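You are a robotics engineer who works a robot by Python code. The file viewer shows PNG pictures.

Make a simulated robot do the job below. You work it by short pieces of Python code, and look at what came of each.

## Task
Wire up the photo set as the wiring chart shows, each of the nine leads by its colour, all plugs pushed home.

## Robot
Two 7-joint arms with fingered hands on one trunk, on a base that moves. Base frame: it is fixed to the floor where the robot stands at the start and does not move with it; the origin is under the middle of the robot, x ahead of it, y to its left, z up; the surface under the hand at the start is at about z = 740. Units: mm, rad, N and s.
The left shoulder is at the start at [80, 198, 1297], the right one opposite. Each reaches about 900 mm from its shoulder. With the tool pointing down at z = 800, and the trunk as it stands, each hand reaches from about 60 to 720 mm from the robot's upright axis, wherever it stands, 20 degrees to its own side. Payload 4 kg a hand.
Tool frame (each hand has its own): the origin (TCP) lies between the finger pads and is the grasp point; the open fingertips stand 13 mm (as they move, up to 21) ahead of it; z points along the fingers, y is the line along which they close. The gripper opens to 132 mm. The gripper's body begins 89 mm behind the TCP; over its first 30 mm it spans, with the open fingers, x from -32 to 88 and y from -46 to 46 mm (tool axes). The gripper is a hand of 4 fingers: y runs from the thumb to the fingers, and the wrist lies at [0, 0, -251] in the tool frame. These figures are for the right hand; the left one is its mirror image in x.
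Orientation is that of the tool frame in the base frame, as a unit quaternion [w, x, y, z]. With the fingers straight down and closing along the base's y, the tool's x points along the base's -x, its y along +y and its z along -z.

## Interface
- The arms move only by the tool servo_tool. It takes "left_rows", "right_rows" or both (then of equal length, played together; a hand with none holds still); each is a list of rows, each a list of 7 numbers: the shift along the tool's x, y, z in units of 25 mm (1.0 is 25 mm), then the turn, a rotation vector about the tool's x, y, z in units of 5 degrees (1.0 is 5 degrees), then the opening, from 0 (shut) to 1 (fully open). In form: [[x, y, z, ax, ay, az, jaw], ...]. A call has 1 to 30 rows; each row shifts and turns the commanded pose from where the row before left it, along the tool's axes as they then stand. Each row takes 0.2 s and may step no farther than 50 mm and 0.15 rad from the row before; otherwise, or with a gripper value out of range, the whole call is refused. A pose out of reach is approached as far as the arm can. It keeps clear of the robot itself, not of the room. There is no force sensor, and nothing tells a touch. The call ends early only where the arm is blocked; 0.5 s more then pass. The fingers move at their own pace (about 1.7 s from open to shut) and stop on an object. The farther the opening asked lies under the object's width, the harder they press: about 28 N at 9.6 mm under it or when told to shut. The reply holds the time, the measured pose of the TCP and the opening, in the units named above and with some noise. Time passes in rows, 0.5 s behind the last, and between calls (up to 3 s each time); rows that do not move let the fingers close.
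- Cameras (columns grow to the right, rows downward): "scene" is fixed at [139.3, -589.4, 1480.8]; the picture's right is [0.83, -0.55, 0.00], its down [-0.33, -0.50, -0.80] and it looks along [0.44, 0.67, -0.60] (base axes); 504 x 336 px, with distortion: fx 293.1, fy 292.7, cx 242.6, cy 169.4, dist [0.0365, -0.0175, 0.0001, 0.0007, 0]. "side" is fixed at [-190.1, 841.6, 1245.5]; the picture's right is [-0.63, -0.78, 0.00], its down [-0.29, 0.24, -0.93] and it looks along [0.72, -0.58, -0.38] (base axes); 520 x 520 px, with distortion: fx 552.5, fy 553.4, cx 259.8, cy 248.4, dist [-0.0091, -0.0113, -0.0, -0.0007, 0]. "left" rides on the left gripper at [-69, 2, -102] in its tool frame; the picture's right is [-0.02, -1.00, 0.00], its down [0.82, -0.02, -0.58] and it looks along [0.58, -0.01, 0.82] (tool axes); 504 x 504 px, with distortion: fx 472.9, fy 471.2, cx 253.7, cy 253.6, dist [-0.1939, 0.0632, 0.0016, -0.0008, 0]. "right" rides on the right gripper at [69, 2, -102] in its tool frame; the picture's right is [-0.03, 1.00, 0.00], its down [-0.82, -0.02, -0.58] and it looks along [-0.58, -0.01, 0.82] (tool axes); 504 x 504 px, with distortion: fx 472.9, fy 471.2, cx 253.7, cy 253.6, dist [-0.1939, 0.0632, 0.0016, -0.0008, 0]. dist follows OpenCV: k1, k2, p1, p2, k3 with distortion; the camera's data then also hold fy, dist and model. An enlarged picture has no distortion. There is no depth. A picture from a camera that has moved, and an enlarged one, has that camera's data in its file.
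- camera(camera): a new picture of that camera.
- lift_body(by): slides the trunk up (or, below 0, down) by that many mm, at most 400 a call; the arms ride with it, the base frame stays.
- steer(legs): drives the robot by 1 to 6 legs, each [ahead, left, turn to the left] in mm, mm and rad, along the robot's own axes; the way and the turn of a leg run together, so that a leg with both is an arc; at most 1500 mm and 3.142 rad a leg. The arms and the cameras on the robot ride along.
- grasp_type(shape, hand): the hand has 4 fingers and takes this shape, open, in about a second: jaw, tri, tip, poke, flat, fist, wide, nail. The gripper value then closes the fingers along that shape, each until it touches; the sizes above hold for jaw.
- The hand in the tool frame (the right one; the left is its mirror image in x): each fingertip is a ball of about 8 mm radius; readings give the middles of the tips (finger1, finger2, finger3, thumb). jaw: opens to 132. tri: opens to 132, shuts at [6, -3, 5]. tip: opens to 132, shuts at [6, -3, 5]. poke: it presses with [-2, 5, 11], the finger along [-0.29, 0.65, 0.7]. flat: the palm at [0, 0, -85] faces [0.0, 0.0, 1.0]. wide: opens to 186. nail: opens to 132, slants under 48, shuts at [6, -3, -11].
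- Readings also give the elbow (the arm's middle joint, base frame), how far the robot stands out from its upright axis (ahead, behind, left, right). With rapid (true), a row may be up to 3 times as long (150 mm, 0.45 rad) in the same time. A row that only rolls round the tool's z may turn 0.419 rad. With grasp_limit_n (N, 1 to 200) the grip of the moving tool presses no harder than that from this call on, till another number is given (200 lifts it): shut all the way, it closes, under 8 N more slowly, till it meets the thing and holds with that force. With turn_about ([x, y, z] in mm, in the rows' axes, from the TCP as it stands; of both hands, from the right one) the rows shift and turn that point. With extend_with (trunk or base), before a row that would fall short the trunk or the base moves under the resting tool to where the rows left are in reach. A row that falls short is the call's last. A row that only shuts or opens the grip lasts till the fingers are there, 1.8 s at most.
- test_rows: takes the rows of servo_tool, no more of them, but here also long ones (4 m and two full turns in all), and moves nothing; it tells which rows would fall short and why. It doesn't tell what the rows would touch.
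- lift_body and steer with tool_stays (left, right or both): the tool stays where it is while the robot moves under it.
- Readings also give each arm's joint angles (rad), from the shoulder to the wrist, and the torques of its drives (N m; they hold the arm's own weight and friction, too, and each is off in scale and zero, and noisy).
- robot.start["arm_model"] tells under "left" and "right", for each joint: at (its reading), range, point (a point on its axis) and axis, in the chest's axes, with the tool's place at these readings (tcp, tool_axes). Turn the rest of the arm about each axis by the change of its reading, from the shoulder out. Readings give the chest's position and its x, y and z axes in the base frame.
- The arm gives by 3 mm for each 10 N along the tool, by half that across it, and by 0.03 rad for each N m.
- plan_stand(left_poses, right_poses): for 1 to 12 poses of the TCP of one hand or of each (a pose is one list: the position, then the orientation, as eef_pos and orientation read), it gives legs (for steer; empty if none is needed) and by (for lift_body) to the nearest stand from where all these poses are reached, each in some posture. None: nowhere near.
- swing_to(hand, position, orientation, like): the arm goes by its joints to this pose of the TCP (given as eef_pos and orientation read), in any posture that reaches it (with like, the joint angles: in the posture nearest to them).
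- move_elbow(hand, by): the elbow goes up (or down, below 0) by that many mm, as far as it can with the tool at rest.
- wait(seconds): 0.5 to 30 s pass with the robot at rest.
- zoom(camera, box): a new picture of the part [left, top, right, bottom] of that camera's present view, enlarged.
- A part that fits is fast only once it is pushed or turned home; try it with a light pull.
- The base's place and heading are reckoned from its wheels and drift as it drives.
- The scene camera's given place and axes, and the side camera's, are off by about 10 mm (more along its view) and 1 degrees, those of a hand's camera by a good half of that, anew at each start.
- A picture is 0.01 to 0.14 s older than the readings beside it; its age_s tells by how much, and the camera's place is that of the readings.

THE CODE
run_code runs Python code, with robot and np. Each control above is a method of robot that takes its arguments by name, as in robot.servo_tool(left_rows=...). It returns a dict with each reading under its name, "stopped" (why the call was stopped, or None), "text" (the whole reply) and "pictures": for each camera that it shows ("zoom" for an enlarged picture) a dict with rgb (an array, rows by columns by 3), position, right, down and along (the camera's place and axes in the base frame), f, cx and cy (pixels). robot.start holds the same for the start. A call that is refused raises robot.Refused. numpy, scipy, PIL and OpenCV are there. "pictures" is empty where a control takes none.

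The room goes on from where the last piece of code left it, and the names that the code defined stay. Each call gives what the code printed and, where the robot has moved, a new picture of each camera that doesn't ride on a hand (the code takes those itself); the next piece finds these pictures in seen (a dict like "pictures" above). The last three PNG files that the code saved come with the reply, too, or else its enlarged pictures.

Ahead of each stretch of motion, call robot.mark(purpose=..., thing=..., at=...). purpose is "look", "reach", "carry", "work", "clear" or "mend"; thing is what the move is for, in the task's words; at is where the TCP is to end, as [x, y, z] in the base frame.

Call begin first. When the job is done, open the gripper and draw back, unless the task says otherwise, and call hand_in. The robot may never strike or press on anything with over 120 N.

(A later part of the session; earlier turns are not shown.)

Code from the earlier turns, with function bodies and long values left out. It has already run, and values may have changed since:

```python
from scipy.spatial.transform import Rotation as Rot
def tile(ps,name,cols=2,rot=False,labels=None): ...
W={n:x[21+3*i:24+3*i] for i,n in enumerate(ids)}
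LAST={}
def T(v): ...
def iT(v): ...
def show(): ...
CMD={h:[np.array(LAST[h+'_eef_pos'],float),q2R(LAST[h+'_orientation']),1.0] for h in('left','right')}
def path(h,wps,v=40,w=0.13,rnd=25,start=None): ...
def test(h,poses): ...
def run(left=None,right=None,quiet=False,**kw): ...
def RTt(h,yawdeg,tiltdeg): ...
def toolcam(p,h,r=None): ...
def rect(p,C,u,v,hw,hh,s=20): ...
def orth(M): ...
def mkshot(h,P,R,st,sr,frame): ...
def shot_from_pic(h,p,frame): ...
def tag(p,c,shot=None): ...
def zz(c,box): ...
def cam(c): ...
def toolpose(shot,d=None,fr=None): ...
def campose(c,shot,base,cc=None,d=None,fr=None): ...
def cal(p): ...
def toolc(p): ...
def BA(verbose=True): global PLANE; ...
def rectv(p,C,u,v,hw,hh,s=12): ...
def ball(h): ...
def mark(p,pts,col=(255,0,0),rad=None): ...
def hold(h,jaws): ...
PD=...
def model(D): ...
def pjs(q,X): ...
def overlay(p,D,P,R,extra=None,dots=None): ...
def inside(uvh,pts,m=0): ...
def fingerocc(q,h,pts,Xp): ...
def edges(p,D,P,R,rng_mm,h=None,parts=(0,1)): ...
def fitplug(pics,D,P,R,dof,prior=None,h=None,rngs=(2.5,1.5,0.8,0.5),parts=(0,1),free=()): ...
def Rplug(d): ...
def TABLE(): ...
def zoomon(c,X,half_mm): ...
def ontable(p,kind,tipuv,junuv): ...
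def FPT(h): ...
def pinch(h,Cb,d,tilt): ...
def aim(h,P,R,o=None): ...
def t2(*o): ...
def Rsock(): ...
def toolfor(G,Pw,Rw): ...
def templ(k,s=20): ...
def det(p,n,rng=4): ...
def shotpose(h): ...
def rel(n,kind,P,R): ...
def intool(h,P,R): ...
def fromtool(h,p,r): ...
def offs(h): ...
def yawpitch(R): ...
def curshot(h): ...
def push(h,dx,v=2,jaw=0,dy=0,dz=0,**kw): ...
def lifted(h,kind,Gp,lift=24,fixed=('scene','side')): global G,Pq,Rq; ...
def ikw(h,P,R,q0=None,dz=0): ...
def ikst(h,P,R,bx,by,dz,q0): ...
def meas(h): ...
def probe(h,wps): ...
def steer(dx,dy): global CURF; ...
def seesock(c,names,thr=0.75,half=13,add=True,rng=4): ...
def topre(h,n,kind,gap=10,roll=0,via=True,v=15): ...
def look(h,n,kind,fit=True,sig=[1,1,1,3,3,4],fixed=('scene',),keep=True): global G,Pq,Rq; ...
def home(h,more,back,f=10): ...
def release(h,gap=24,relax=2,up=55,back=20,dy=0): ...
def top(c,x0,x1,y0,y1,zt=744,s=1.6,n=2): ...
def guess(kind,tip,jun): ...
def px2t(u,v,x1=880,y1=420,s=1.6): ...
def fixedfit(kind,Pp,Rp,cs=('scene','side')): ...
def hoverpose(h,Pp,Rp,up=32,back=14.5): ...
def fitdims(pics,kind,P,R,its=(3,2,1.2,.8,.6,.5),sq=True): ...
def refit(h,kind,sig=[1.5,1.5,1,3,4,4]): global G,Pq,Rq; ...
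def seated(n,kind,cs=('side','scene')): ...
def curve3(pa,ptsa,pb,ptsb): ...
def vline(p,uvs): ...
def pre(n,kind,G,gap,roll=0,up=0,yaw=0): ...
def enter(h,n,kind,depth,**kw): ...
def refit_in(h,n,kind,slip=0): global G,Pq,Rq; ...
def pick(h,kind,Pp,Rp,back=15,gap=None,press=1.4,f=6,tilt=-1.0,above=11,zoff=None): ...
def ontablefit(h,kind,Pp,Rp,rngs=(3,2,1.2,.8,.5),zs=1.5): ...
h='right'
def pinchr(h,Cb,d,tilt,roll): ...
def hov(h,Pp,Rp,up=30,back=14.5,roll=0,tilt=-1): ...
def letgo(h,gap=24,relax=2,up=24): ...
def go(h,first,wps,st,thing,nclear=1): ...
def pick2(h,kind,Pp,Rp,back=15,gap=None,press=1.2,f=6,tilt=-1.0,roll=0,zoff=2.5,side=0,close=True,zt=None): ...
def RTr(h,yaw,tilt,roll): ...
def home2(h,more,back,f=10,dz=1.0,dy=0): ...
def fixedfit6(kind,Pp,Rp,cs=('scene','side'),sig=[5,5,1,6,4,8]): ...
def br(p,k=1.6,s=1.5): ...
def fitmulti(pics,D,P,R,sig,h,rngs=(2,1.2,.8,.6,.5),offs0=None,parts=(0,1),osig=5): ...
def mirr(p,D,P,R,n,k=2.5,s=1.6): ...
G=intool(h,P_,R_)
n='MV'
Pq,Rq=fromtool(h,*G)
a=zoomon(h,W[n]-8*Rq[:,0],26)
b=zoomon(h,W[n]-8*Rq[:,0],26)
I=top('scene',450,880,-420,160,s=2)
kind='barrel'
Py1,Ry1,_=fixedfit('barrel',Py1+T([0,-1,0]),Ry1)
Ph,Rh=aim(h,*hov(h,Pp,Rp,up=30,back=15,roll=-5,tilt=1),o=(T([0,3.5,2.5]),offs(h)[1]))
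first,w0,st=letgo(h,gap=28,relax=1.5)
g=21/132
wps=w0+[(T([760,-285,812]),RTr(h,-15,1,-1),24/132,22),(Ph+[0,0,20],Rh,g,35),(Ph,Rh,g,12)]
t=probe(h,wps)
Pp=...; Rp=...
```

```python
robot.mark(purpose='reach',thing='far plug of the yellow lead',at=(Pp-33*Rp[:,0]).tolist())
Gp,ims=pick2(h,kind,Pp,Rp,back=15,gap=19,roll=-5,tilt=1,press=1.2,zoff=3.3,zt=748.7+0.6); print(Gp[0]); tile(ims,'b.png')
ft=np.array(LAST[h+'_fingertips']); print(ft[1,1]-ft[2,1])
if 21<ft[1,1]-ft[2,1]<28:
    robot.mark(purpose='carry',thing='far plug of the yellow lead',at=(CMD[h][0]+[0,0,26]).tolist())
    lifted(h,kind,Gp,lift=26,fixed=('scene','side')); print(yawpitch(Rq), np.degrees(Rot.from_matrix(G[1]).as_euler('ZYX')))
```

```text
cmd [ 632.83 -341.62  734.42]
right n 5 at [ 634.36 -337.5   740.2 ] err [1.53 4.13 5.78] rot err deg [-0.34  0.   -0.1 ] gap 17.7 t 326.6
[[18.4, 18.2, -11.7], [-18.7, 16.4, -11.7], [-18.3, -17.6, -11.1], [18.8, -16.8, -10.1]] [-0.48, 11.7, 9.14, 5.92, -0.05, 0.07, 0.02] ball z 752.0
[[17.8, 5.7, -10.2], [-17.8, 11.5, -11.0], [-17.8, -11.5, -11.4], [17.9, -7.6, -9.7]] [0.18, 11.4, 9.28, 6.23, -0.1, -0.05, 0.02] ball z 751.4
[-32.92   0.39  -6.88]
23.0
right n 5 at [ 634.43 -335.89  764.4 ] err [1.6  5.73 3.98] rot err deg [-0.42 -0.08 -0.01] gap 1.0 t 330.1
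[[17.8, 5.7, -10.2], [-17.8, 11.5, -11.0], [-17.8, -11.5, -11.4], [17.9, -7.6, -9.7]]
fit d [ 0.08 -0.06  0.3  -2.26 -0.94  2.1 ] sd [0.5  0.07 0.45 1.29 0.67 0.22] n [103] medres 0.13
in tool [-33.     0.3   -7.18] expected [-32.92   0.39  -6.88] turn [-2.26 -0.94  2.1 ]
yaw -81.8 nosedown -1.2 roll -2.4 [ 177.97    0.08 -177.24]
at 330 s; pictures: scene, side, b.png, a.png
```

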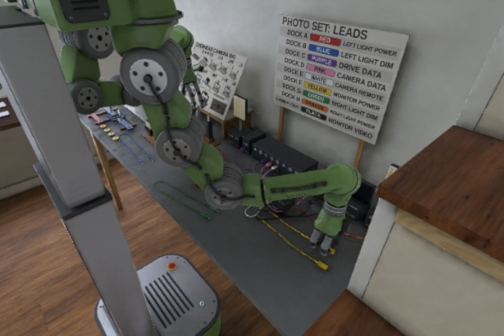

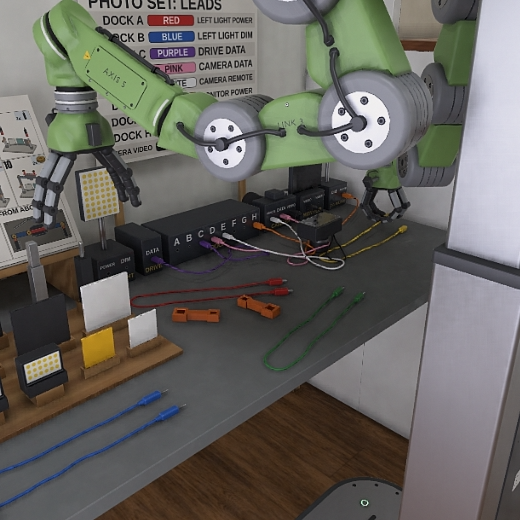

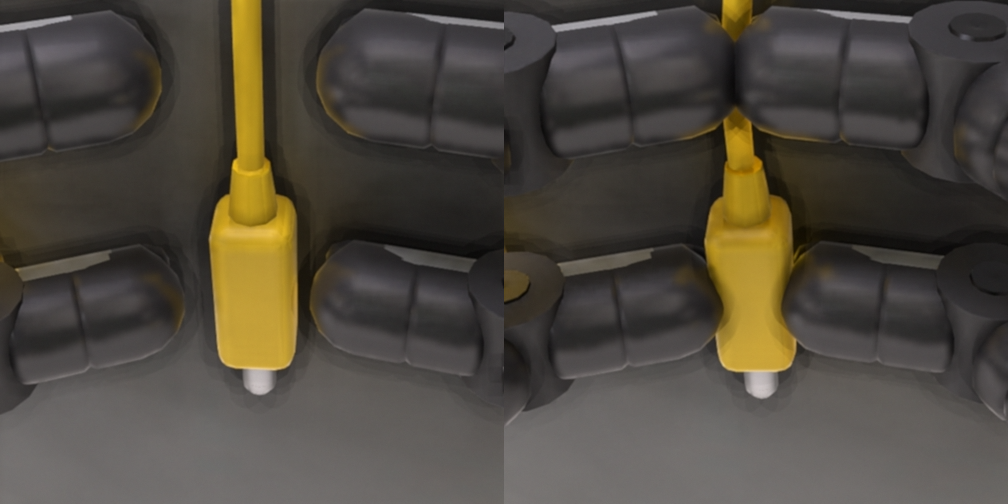

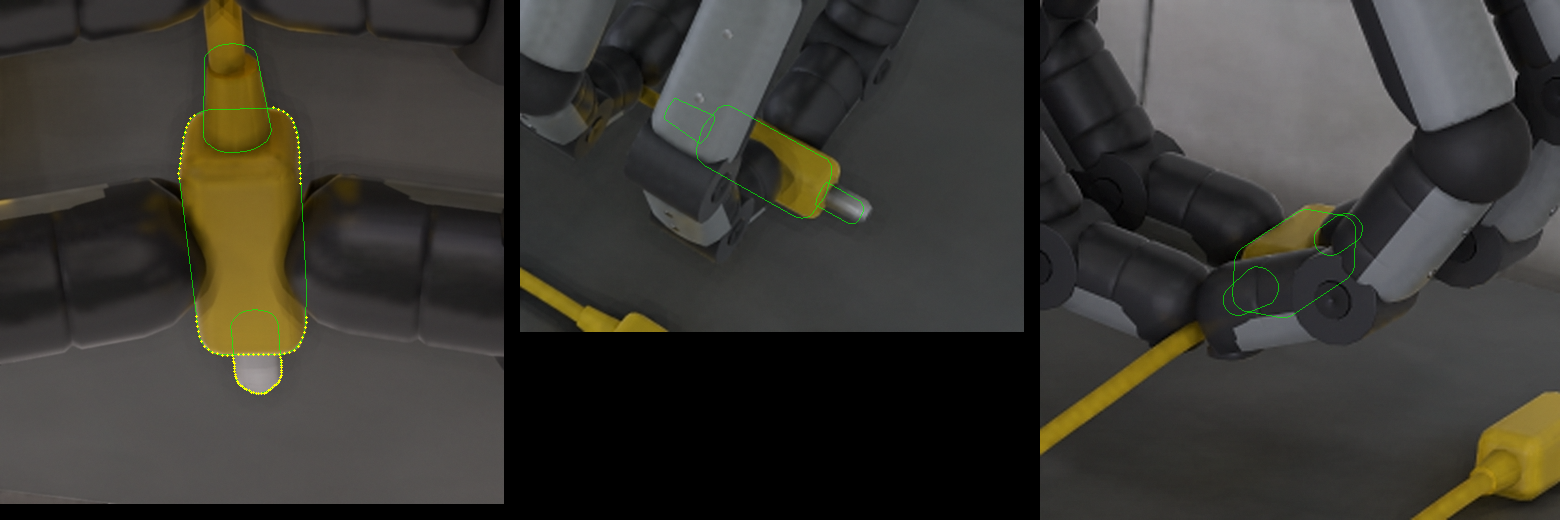

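```python
n='F'; ROLL=10.8
P1,R1_=aim(h,*pre(n,kind,G,10,roll=ROLL),o=(T([-1.2,4.5,1]),offs(h)[1]))
wps=[(T([700,-325,783]),RTr(h,-40,0,-2),0,22),(T([749,-275,785]),RTr(h,0,0,0),0,25),(T([751,-100,784]),RTr(h,3,0,2),0,22),(T([753,0,783]),RTr(h,0,0,8),0,22),(P1+T([-6,0,1]),R1_,0,12),(P1,R1_,0,6)]
t=probe(h,wps); print(t, iT(P1))
if t.startswith('every'):
    robot.mark(purpose='carry',thing='yellow plug to dock F',at=P1.tolist())
    r=run(right=path(h,wps)); print(r[h+'_fingertips'],r[h+'_joint angles'],r[h+'_joint torques'])
    look(h,n,kind,fixed=('side',),sig=[1,1,1,3,5,4])
    top('scene',450,880,-440,160,s=1.6).save('b.png')
```

```text
every row is in reach [779.41   5.5  768.84]
right n 29 at [779.68  10.34 770.8 ] err [0.27 4.84 1.96] rot err deg [-0.19 -0.29  0.19] gap 1.1 t 336.3
[[17.8, 5.7, -10.2], [-17.8, 11.5, -11.0], [-17.8, -11.5, -11.4], [17.9, -7.6, -9.7]] [-0.028, 0.23, 0.227, 1.293, 2.532, 2.164, 0.908] [0.16, 13.15, 10.51, 6.94, 0.29, 0.07, 0.0]
right sockets score(dy,dz): D:- E:- F:0.89(-0.5,-0.3) G:0.91(-0.7,-0.5) H:-
fit d [-0.25  0.06  0.24 -0.54  0.59 -0.06] sd [0.47 0.07 0.43 1.25 0.69 0.21] n [102] medres 0.13
tip rel F [-8.77 -0.3   1.15] face rel [-17.77  -0.34   1.21] yaw 0.3 nosedown 0.4 roll 10.5
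in tool [-32.75   0.34  -7.42] was [-33.     0.3   -7.18]
at 336 s; pictures: scene, side, a.png, b.png
```

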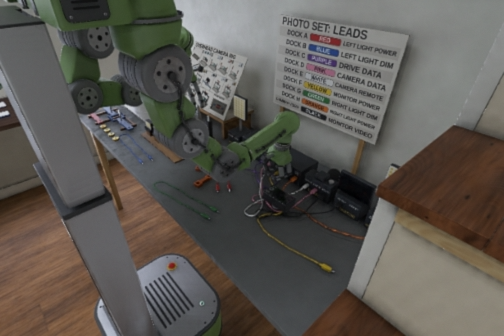

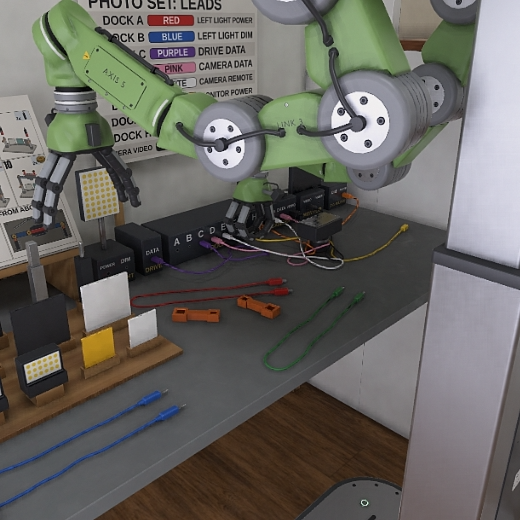

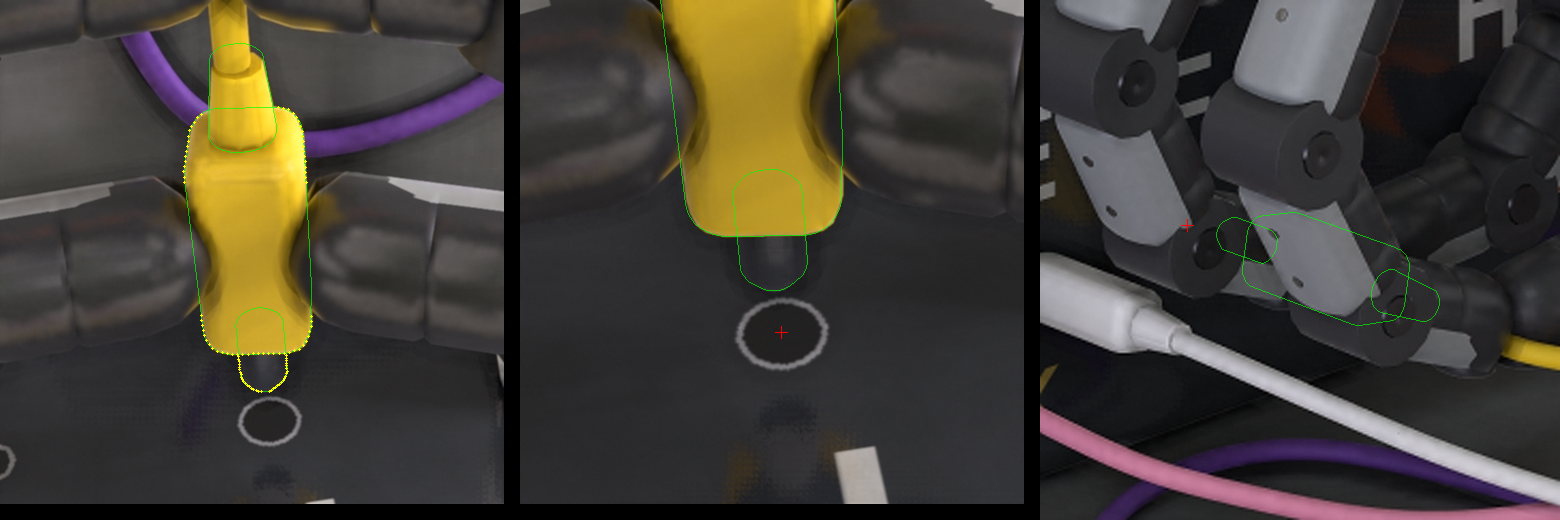

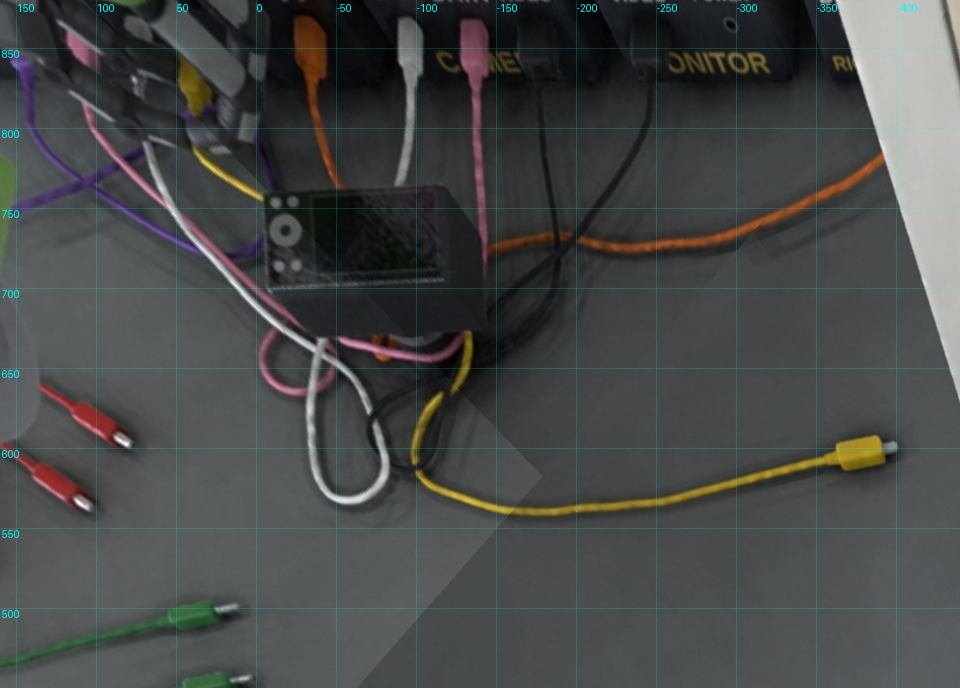

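```python
ims=enter(h,n,kind,6.5,roll=ROLL); tile([ims[0],br(zoomon(h,W[n],13),1.8,1),zoomon('side',W[n]-25*Rsock()[:,0],35)],'a.png',cols=3)
```

```text
right n 8 at [792.96  11.31 768.4 ] err [-1.78  5.34  0.97] rot err deg [-0.52  0.1   0.34] gap 1.0 t 338.2
tq [-0.69, 17.02, 12.12, 7.31, 0.38, -0.79, 0.08] [[17.8, 5.7, -10.2], [-17.8, 11.5, -11.0], [-17.8, -11.5, -11.4], [17.9, -7.6, -9.7]]
tip rel F [ 4.04  0.17 -1.16] face rel [-4.96  0.15 -1.1 ] yaw 0.1 nosedown 0.4 roll 10.5
at 338 s; pictures: scene, side, a.png
```

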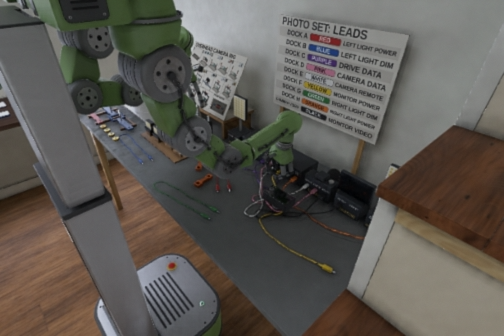

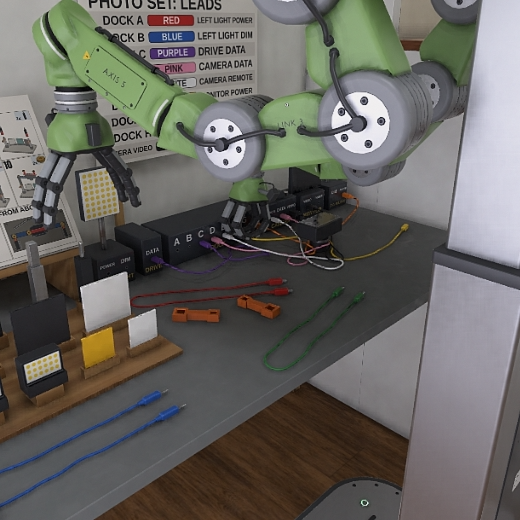

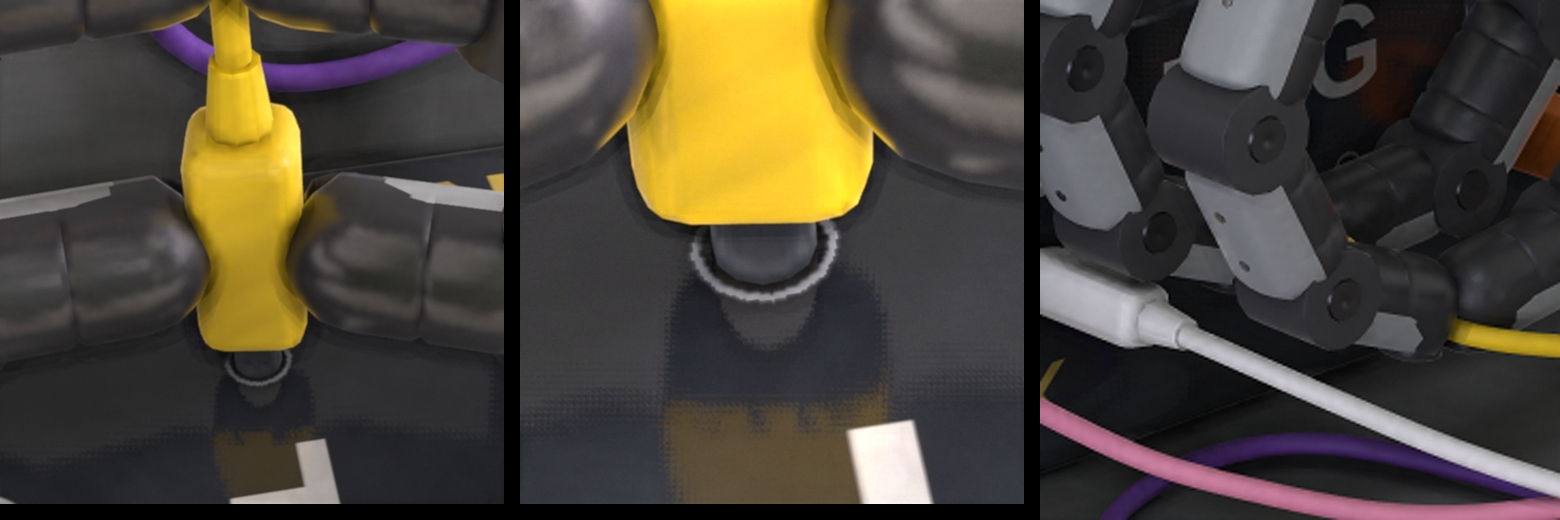

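```python
ims=home2(h,10,9,f=9,dz=1.5); tile([br(i,1.5,1) for i in ims+seated(n,kind)],'a.png',cols=2)
Py2,Ry2,i2=fixedfit('barrel',T([599,-393,746.1]),Rplug(T([0.18,-1,0]))); tile(i2,'b.png')
```

```text
right n 6 at [799.04  10.75 769.4 ] err [-5.7   4.82  0.47] rot err deg [-0.5   0.33  0.35] gap 0.5 t 339.7
[[17.8, 5.7, -10.2], [-18.2, 10.2, -12.2], [-17.8, -11.5, -11.4], [18.9, -6.9, -9.7]] tq [-0.25, 21.05, 14.68, 8.94, 0.26, -1.45, 0.01]
right n 5 at [797.02  10.67 769.8 ] err [1.28 4.7  2.37] rot err deg [-0.19 -0.15  0.2 ] gap 0.4 t 341.1
[[17.8, 5.7, -10.2], [-18.0, 12.0, -11.7], [-17.8, -11.5, -11.4], [18.9, -6.9, -9.7]] tq [-0.48, 12.06, 8.96, 5.56, 0.13, 1.37, 0.02]
fit d [ 7.2  -1.    0.   -0.   -0.    2.22] sd [0.2  0.12 0.01 0.01 0.01 0.43] n [87, 71] medres 0.7
plug [ 599.29 -400.26  746.1 ] yaw -77.3 nosedown -0.0 roll -0.0
at 341 s; pictures: scene, side, a.png, b.png
```

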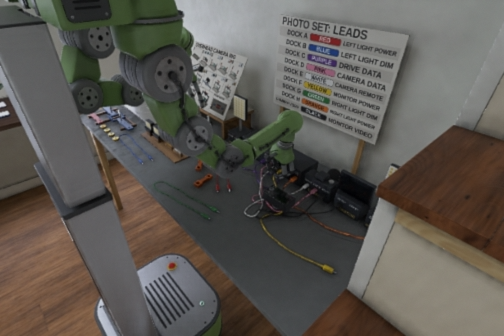

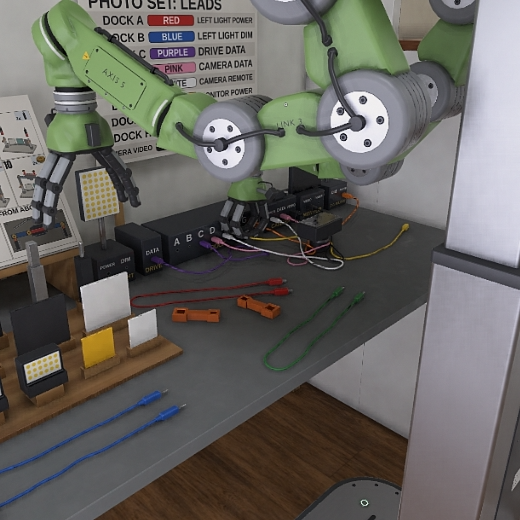

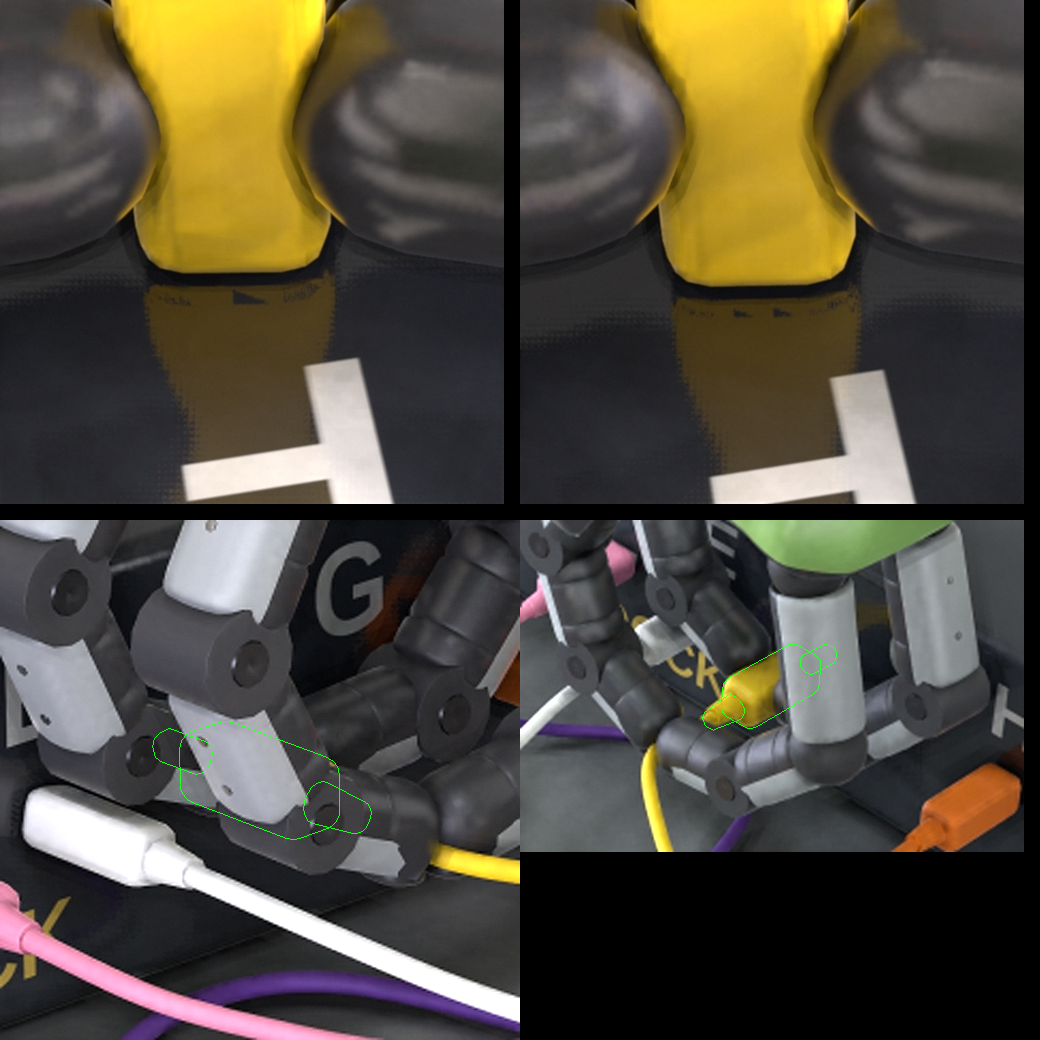

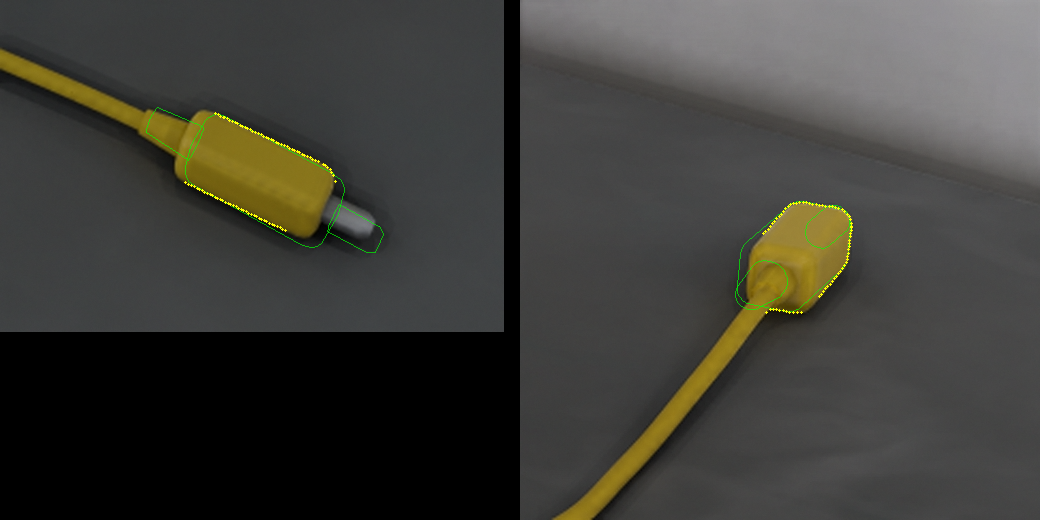

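```python
Pp,Rp=Py2+T([-1.8,2,0]),Ry2.copy()
Ph,Rh=aim(h,*hov(h,Pp,Rp,up=30,back=19,roll=0,tilt=2.5),o=(T([1,4,3.5]),offs(h)[1]))
first,w0,st=letgo(h,gap=18,relax=2.5); g=20/132
wps=w0+[(T([762,-10,832]),RTr(h,-5,0,4),g,28),(T([620,-280,832]),RTr(h,-68,2,0),g,45),(Ph+[0,0,14],Rh,g,35),(Ph,Rh,g,12)]
t=probe(h,wps); print(t)
if t.startswith('every'):
    robot.mark(purpose='clear',thing='yellow plug in dock F',at=w0[0][0].tolist()); r=run(right=first,quiet=True)
    robot.mark(purpose='reach',thing='other plug of the yellow lead',at=Ph.tolist())
    r=run(right=path(h,wps,start=st)); print(r[h+'_joint torques'],r[h+'_joint angles'],r[h+'_fingertips'],iT(r[h+'_elbow']))
    Pp,Rp,ims=ontablefit(h,kind,Pp,Rp)
    tile([ims[0],cam(h)]+[br(i,1.3,1) for i in seated('F','barrel')],'a.png',cols=2)
```

```text
every row is in reach
right n 19 at [ 589.18 -362.56  765.3 ] err [0.54 4.08 3.17] rot err deg [-0.41  0.01  0.28] gap 19.7 t 346.4
[-0.25, 11.17, 9.53, 6.53, 0.01, -0.1, 0.04] [0.88, 0.086, 0.223, 1.494, 2.342, 2.199, 1.267] [[17.9, 18.0, -11.3], [-18.1, 17.1, -11.3], [-18.1, -18.1, -10.9], [19.1, -18.7, -11.1]] [ 389.14 -117.02  981.3 ]
fit d [-1.6   0.5  -0.    0.    0.    4.01] sd [0.08 0.05 0.01 0.01 0.01 0.17] n [157] medres 0.14
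fit d [ 0.29 -0.02 -0.33  0.    0.    0.03] sd [0.38 0.05 0.43 0.01 0.01 0.17] n [157] medres 0.14
plug [ 597.7  -396.88  745.74] yaw -73.3 nosedown 0.0 roll 0.0 bench seems at 739.7
at 346 s; pictures: scene, side, a.png
```

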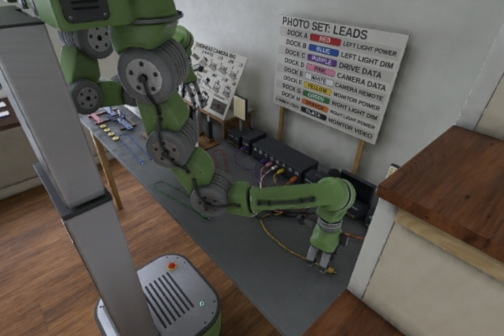

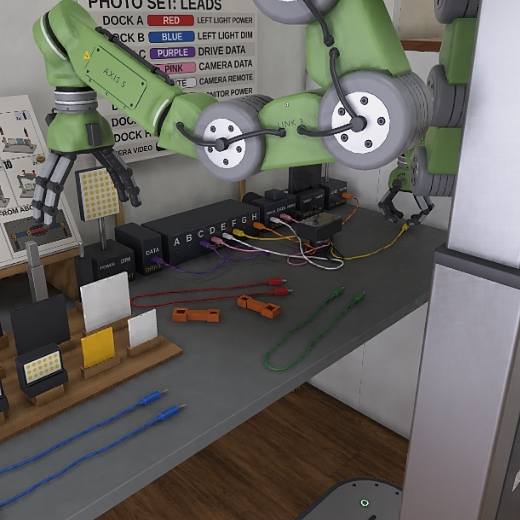

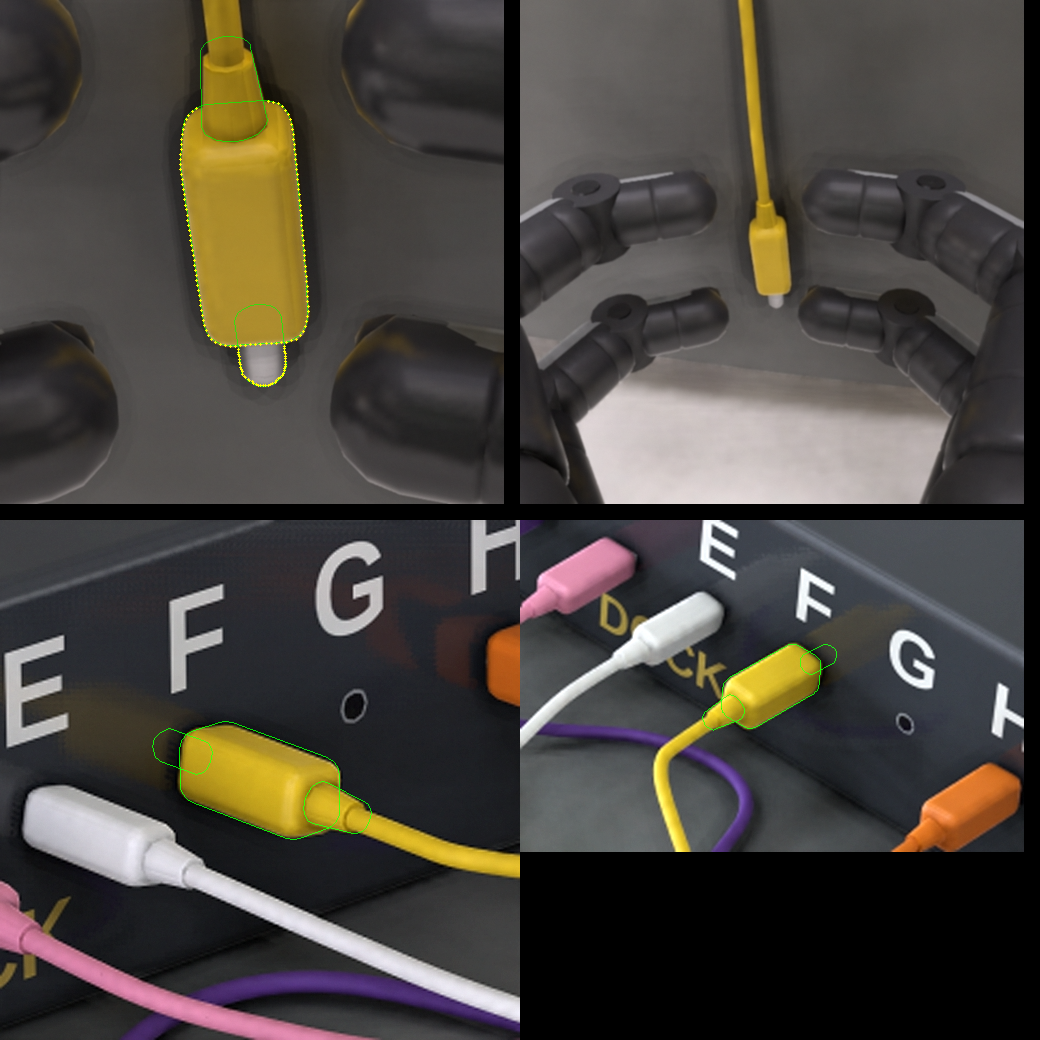

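```python
robot.mark(purpose='reach',thing='other plug of the yellow lead',at=(Pp-37*Rp[:,0]).tolist())
Gp,ims=pick2(h,kind,Pp,Rp,back=18.5,gap=19.7,roll=0,tilt=2.5,press=1.0,zoff=3.3,zt=748.7+1.57); print(Gp[0]); tile(ims,'b.png')
ft=np.array(LAST[h+'_fingertips']); print(ft[1,1]-ft[2,1])
if 21<ft[1,1]-ft[2,1]<28:
    robot.mark(purpose='carry',thing='other plug of the yellow lead',at=(CMD[h][0]+[0,0,26]).tolist())
    lifted(h,kind,Gp,lift=26,fixed=('scene','side')); print(yawpitch(Rq), np.degrees(Rot.from_matrix(G[1]).as_euler('ZYX')))
```

```text
cmd [ 588.09 -365.58  733.6 ]
right n 5 at [ 590.12 -362.26  738.  ] err [2.03 3.32 4.4 ] rot err deg [-0.12 -0.21  0.21] gap 19.7 t 347.6
[[17.9, 18.0, -11.3], [-18.1, 17.1, -11.3], [-18.1, -18.1, -10.9], [19.1, -18.7, -11.1]] [0.2, 10.18, 9.27, 6.67, 0.01, -0.03, 0.05] ball z 749.8
[[17.9, 5.9, -11.2], [-18.1, 10.8, -11.6], [-17.9, -12.6, -11.3], [17.5, -7.9, -11.0]] [0.48, 10.01, 8.87, 6.38, -0.09, -0.15, 0.02] ball z 749.7
[-36.28  -0.    -6.27]
23.4
right n 5 at [ 590.72 -361.42  762.3 ] err [2.63 4.16 2.7 ] rot err deg [-0.36 -0.31 -0.05] gap 2.0 t 350.6
[[17.7, 6.3, -10.4], [-18.1, 10.8, -11.6], [-17.9, -12.6, -11.3], [17.5, -7.9, -11.0]]
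fit d [ 0.17 -0.41  1.06 -0.35 -0.01  2.  ] sd [0.55 0.06 0.45 1.33 0.63 0.24] n [100] medres 0.13
in tool [-36.5   -0.41  -7.32] expected [-36.28  -0.    -6.27] turn [-0.35 -0.01  2.  ]
yaw -71.6 nosedown -0.1 roll -0.0 [178.    -2.49 179.74]
at 351 s; pictures: scene, side, b.png, a.png
```

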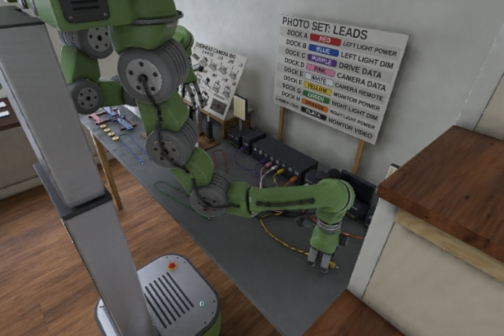

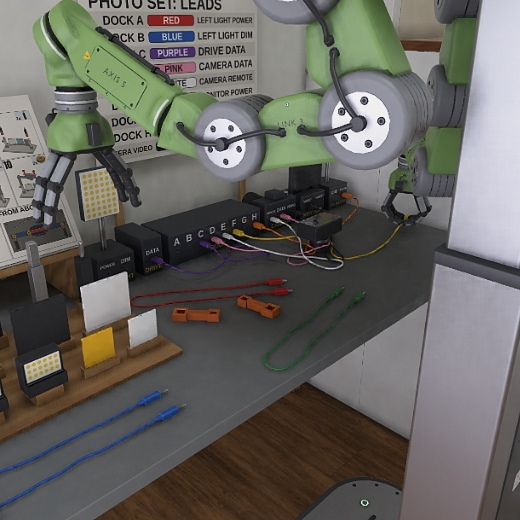

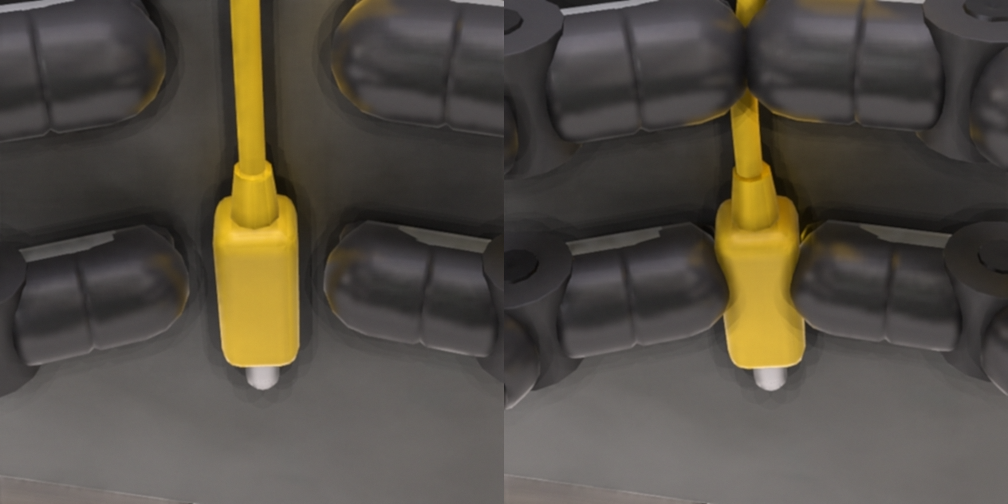

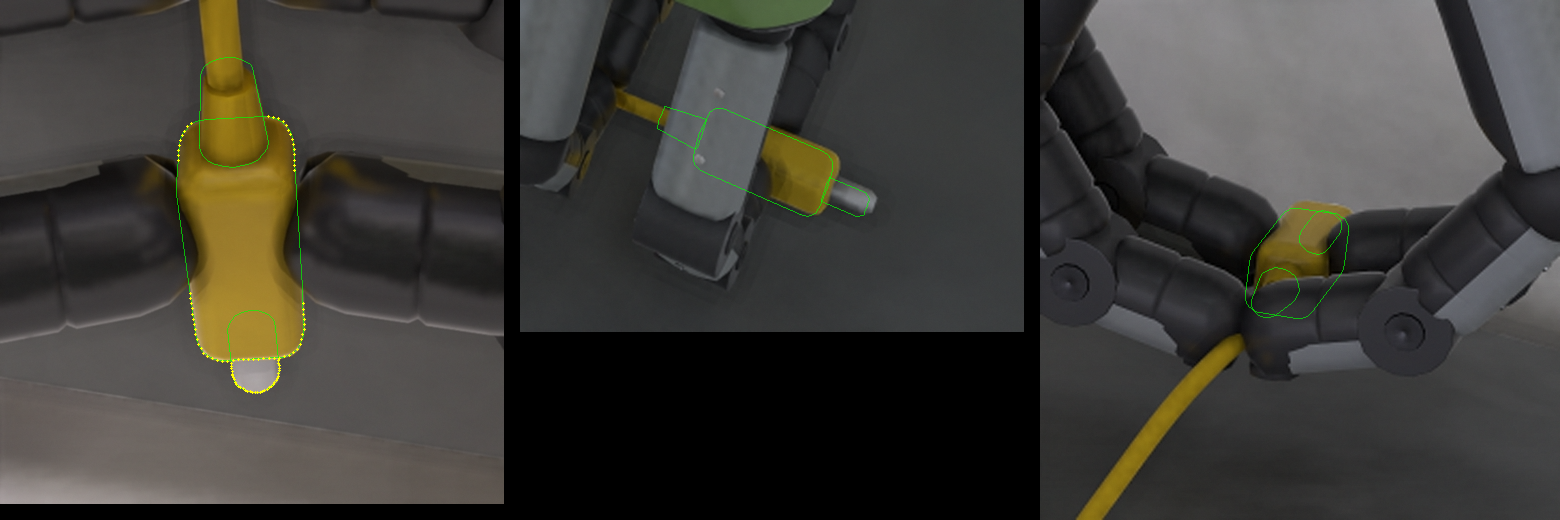

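```python
n='MP'; ROLL=5
P1,R1_=aim(h,*pre(n,kind,G,10,roll=ROLL),o=(T([1,4.6,2]),offs(h)[1]))
wps=[(T([660,-345,785]),RTr(h,-40,2.5,2),0,22),(P1+T([-24,-2,10]),R1_,0,25),(P1+T([-6,0,0]),R1_,0,12),(P1,R1_,0,6)]
t=probe(h,wps); print(t, iT(P1))
if t.startswith('every'):
    robot.mark(purpose='carry',thing='yellow plug to monitor POWER',at=P1.tolist())
    r=run(right=path(h,wps)); print(r[h+'_fingertips'],r[h+'_joint angles'],r[h+'_joint torques'])
    look(h,n,kind,fixed=('side',),sig=[1,1,1,3,5,4])
    top('scene',450,880,-440,160,s=1.6).save('b.png')
```

```text
every row is in reach [ 772.84 -313.46  766.24]
right n 14 at [ 773.25 -308.93  770.  ] err [0.42 4.53 3.76] rot err deg [-0.16 -0.29  0.14] gap 2.2 t 353.9
[[17.7, 6.3, -10.4], [-18.1, 10.8, -11.6], [-17.9, -12.6, -11.3], [17.5, -7.9, -11.0]] [0.597, 0.531, 0.126, 0.96, 2.581, 2.0, 0.36] [0.2, 16.5, 11.41, 6.82, 0.08, 0.07, 0.01]
right sockets score(dy,dz): MV:- MP:0.90(0.7,-0.9) RLD:-
fit d [-0.42  0.03  0.51 -0.11 -0.02  0.08] sd [0.51 0.06 0.42 1.37 0.66 0.25] n [95] medres 0.12
tip rel MP [-11.41  -1.77   2.72] face rel [-20.41  -1.81   2.72] yaw 0.3 nosedown -0.0 roll 5.1
in tool [-36.1   -0.39  -7.84] was [-36.5   -0.41  -7.32]
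at 354 s; pictures: scene, side, a.png, b.png
```

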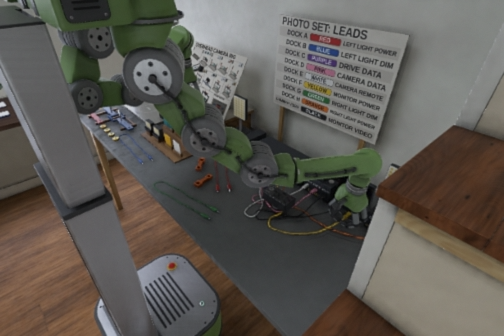

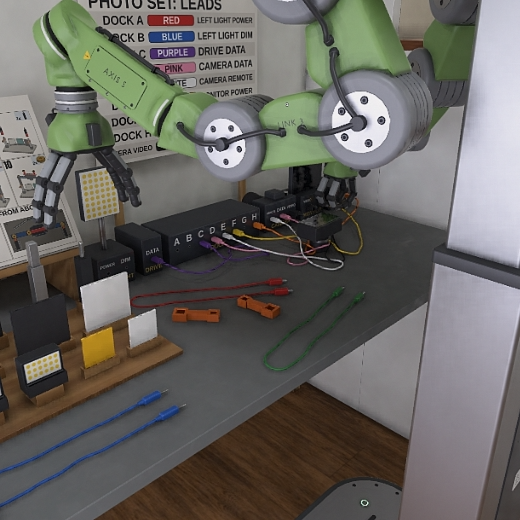

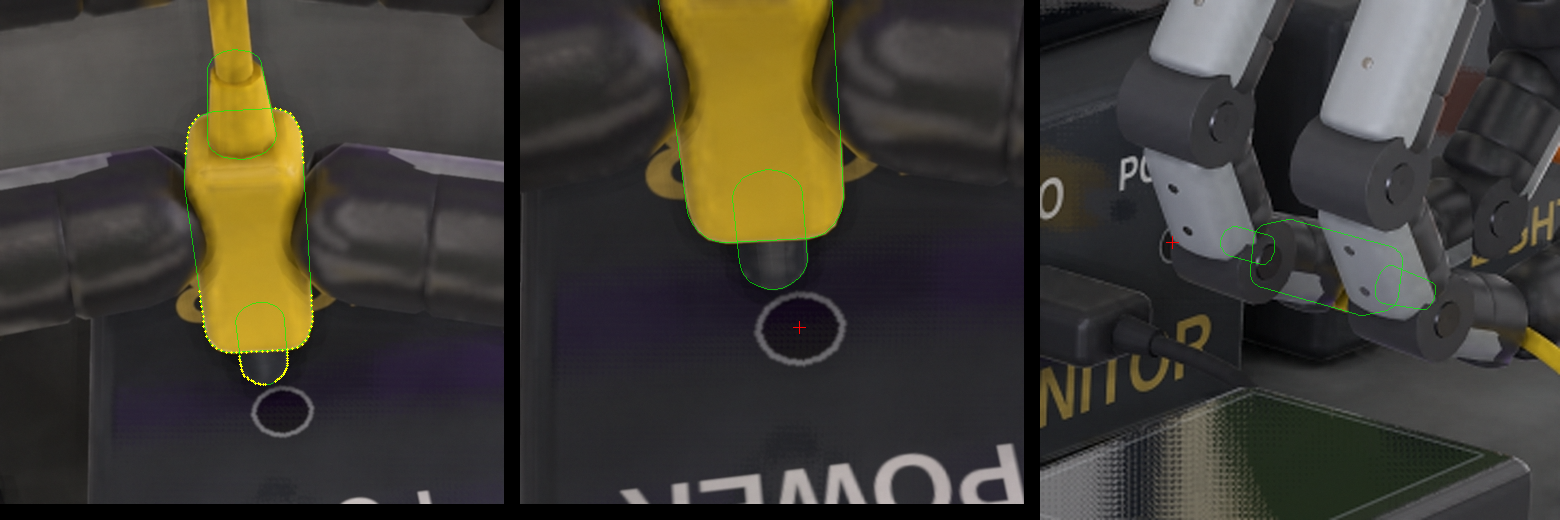

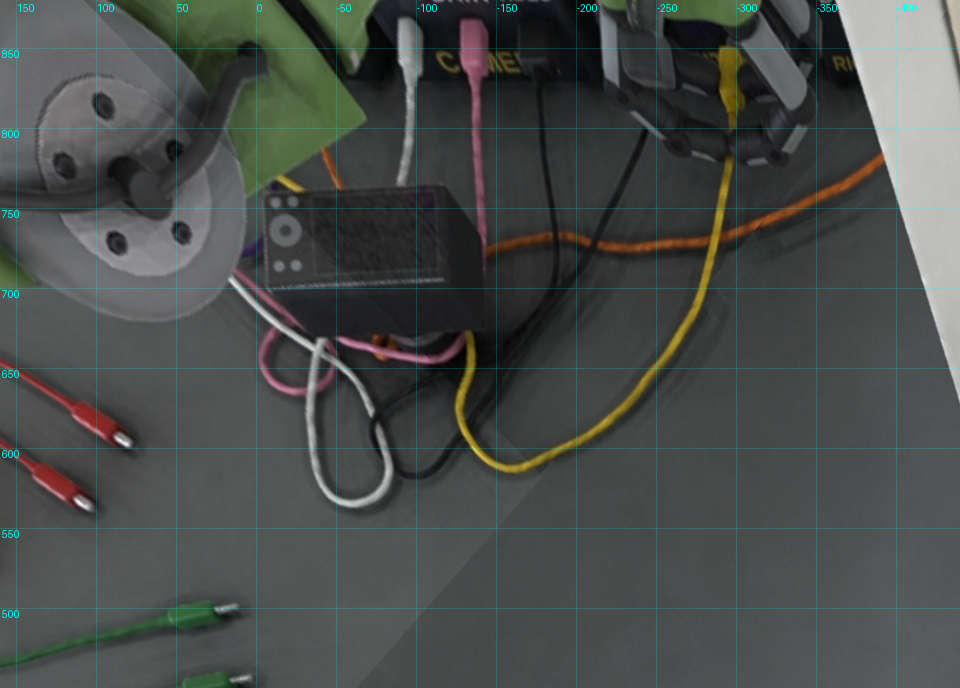

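```python
P,R,_=CMD[h]; P1=P+Rsock()@[9,1.7,-1.6]
r=run(right=path(h,[(P1+Rsock()@[-3.5,0,0],R,0,4),(P1,R,0,3)])); print(r[h+'_fingertips'],r[h+'_joint torques'])
Pq,Rq=fromtool(h,*G); rel(n,kind,Pq,Rq)
pz=zoomon(h,W[n],15); tile([br(pz,2.5,1.5),mirr(pz,PD[kind],Pq,Rq,n,2.5,1.5)],'a.png')
```

```text
right n 5 at [ 781.97 -308.37  766.8 ] err [0.12 3.43 2.16] rot err deg [-0.26 -0.05  0.15] gap 2.2 t 355.1
[[17.7, 6.3, -10.4], [-18.1, 10.8, -11.6], [-17.9, -12.6, -11.3], [17.5, -7.9, -11.0]] [-0.22, 16.78, 11.61, 6.67, 0.19, 0.22, -0.02]
tip rel MP [-3.04 -0.67 -1.15] face rel [-12.04  -0.72  -1.11] yaw 0.3 nosedown 0.2 roll 5.0
at 355 s; pictures: scene, side, a.png
```

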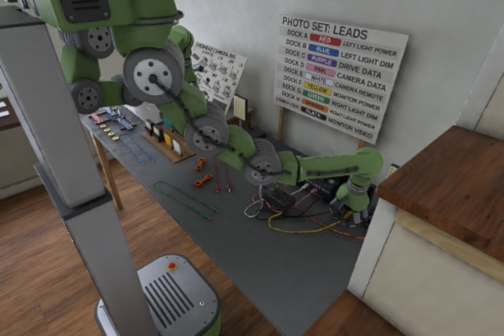

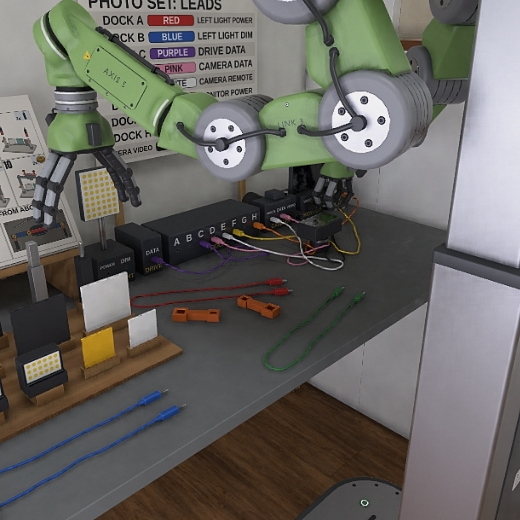

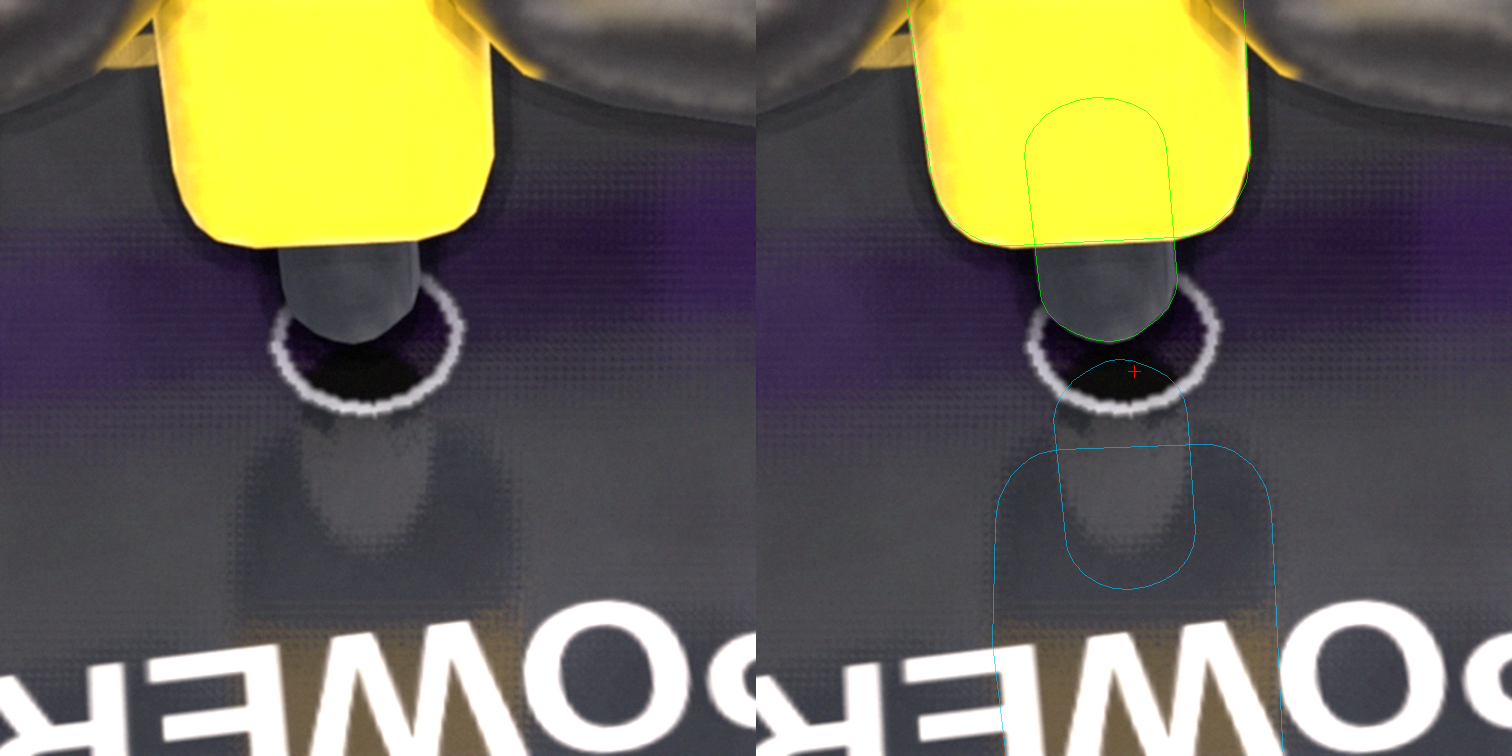

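```python
robot.mark(purpose='work',thing='yellow plug into monitor POWER',at=pre(n,kind,G,-9,roll=ROLL)[0].tolist())
P,R,_=CMD[h]; P1=P+Rsock()@[1.5,0.4,0]
r=run(right=path(h,[(P1,R,0,2),(P1+Rsock()@[7,0,0.3],R,0,2.5)])); print(r[h+'_fingertips'],r[h+'_joint torques'])
Pq,Rq=fromtool(h,*G); rel(n,kind,Pq,Rq)
tile([zoomon(h,Pq-12*Rq[:,0],27),br(zoomon(h,W[n],13),1.8,1)],'a.png')
```

```text
right n 6 at [ 789.1  -307.54  768.1 ] err [-1.25  3.9   3.16] rot err deg [-0.15 -0.27 -0.09] gap 2.2 t 356.5
[[17.7, 6.3, -10.4], [-18.1, 10.8, -11.6], [-17.9, -12.6, -11.3], [17.5, -7.9, -11.0]] [-2.33, 20.21, 12.85, 7.2, 1.1, -0.31, 0.12]
tip rel MP [ 4.04 -0.02  0.32] face rel [-4.96 -0.03  0.32] yaw 0.1 nosedown 0.0 roll 5.1
at 357 s; pictures: scene, side, a.png
```

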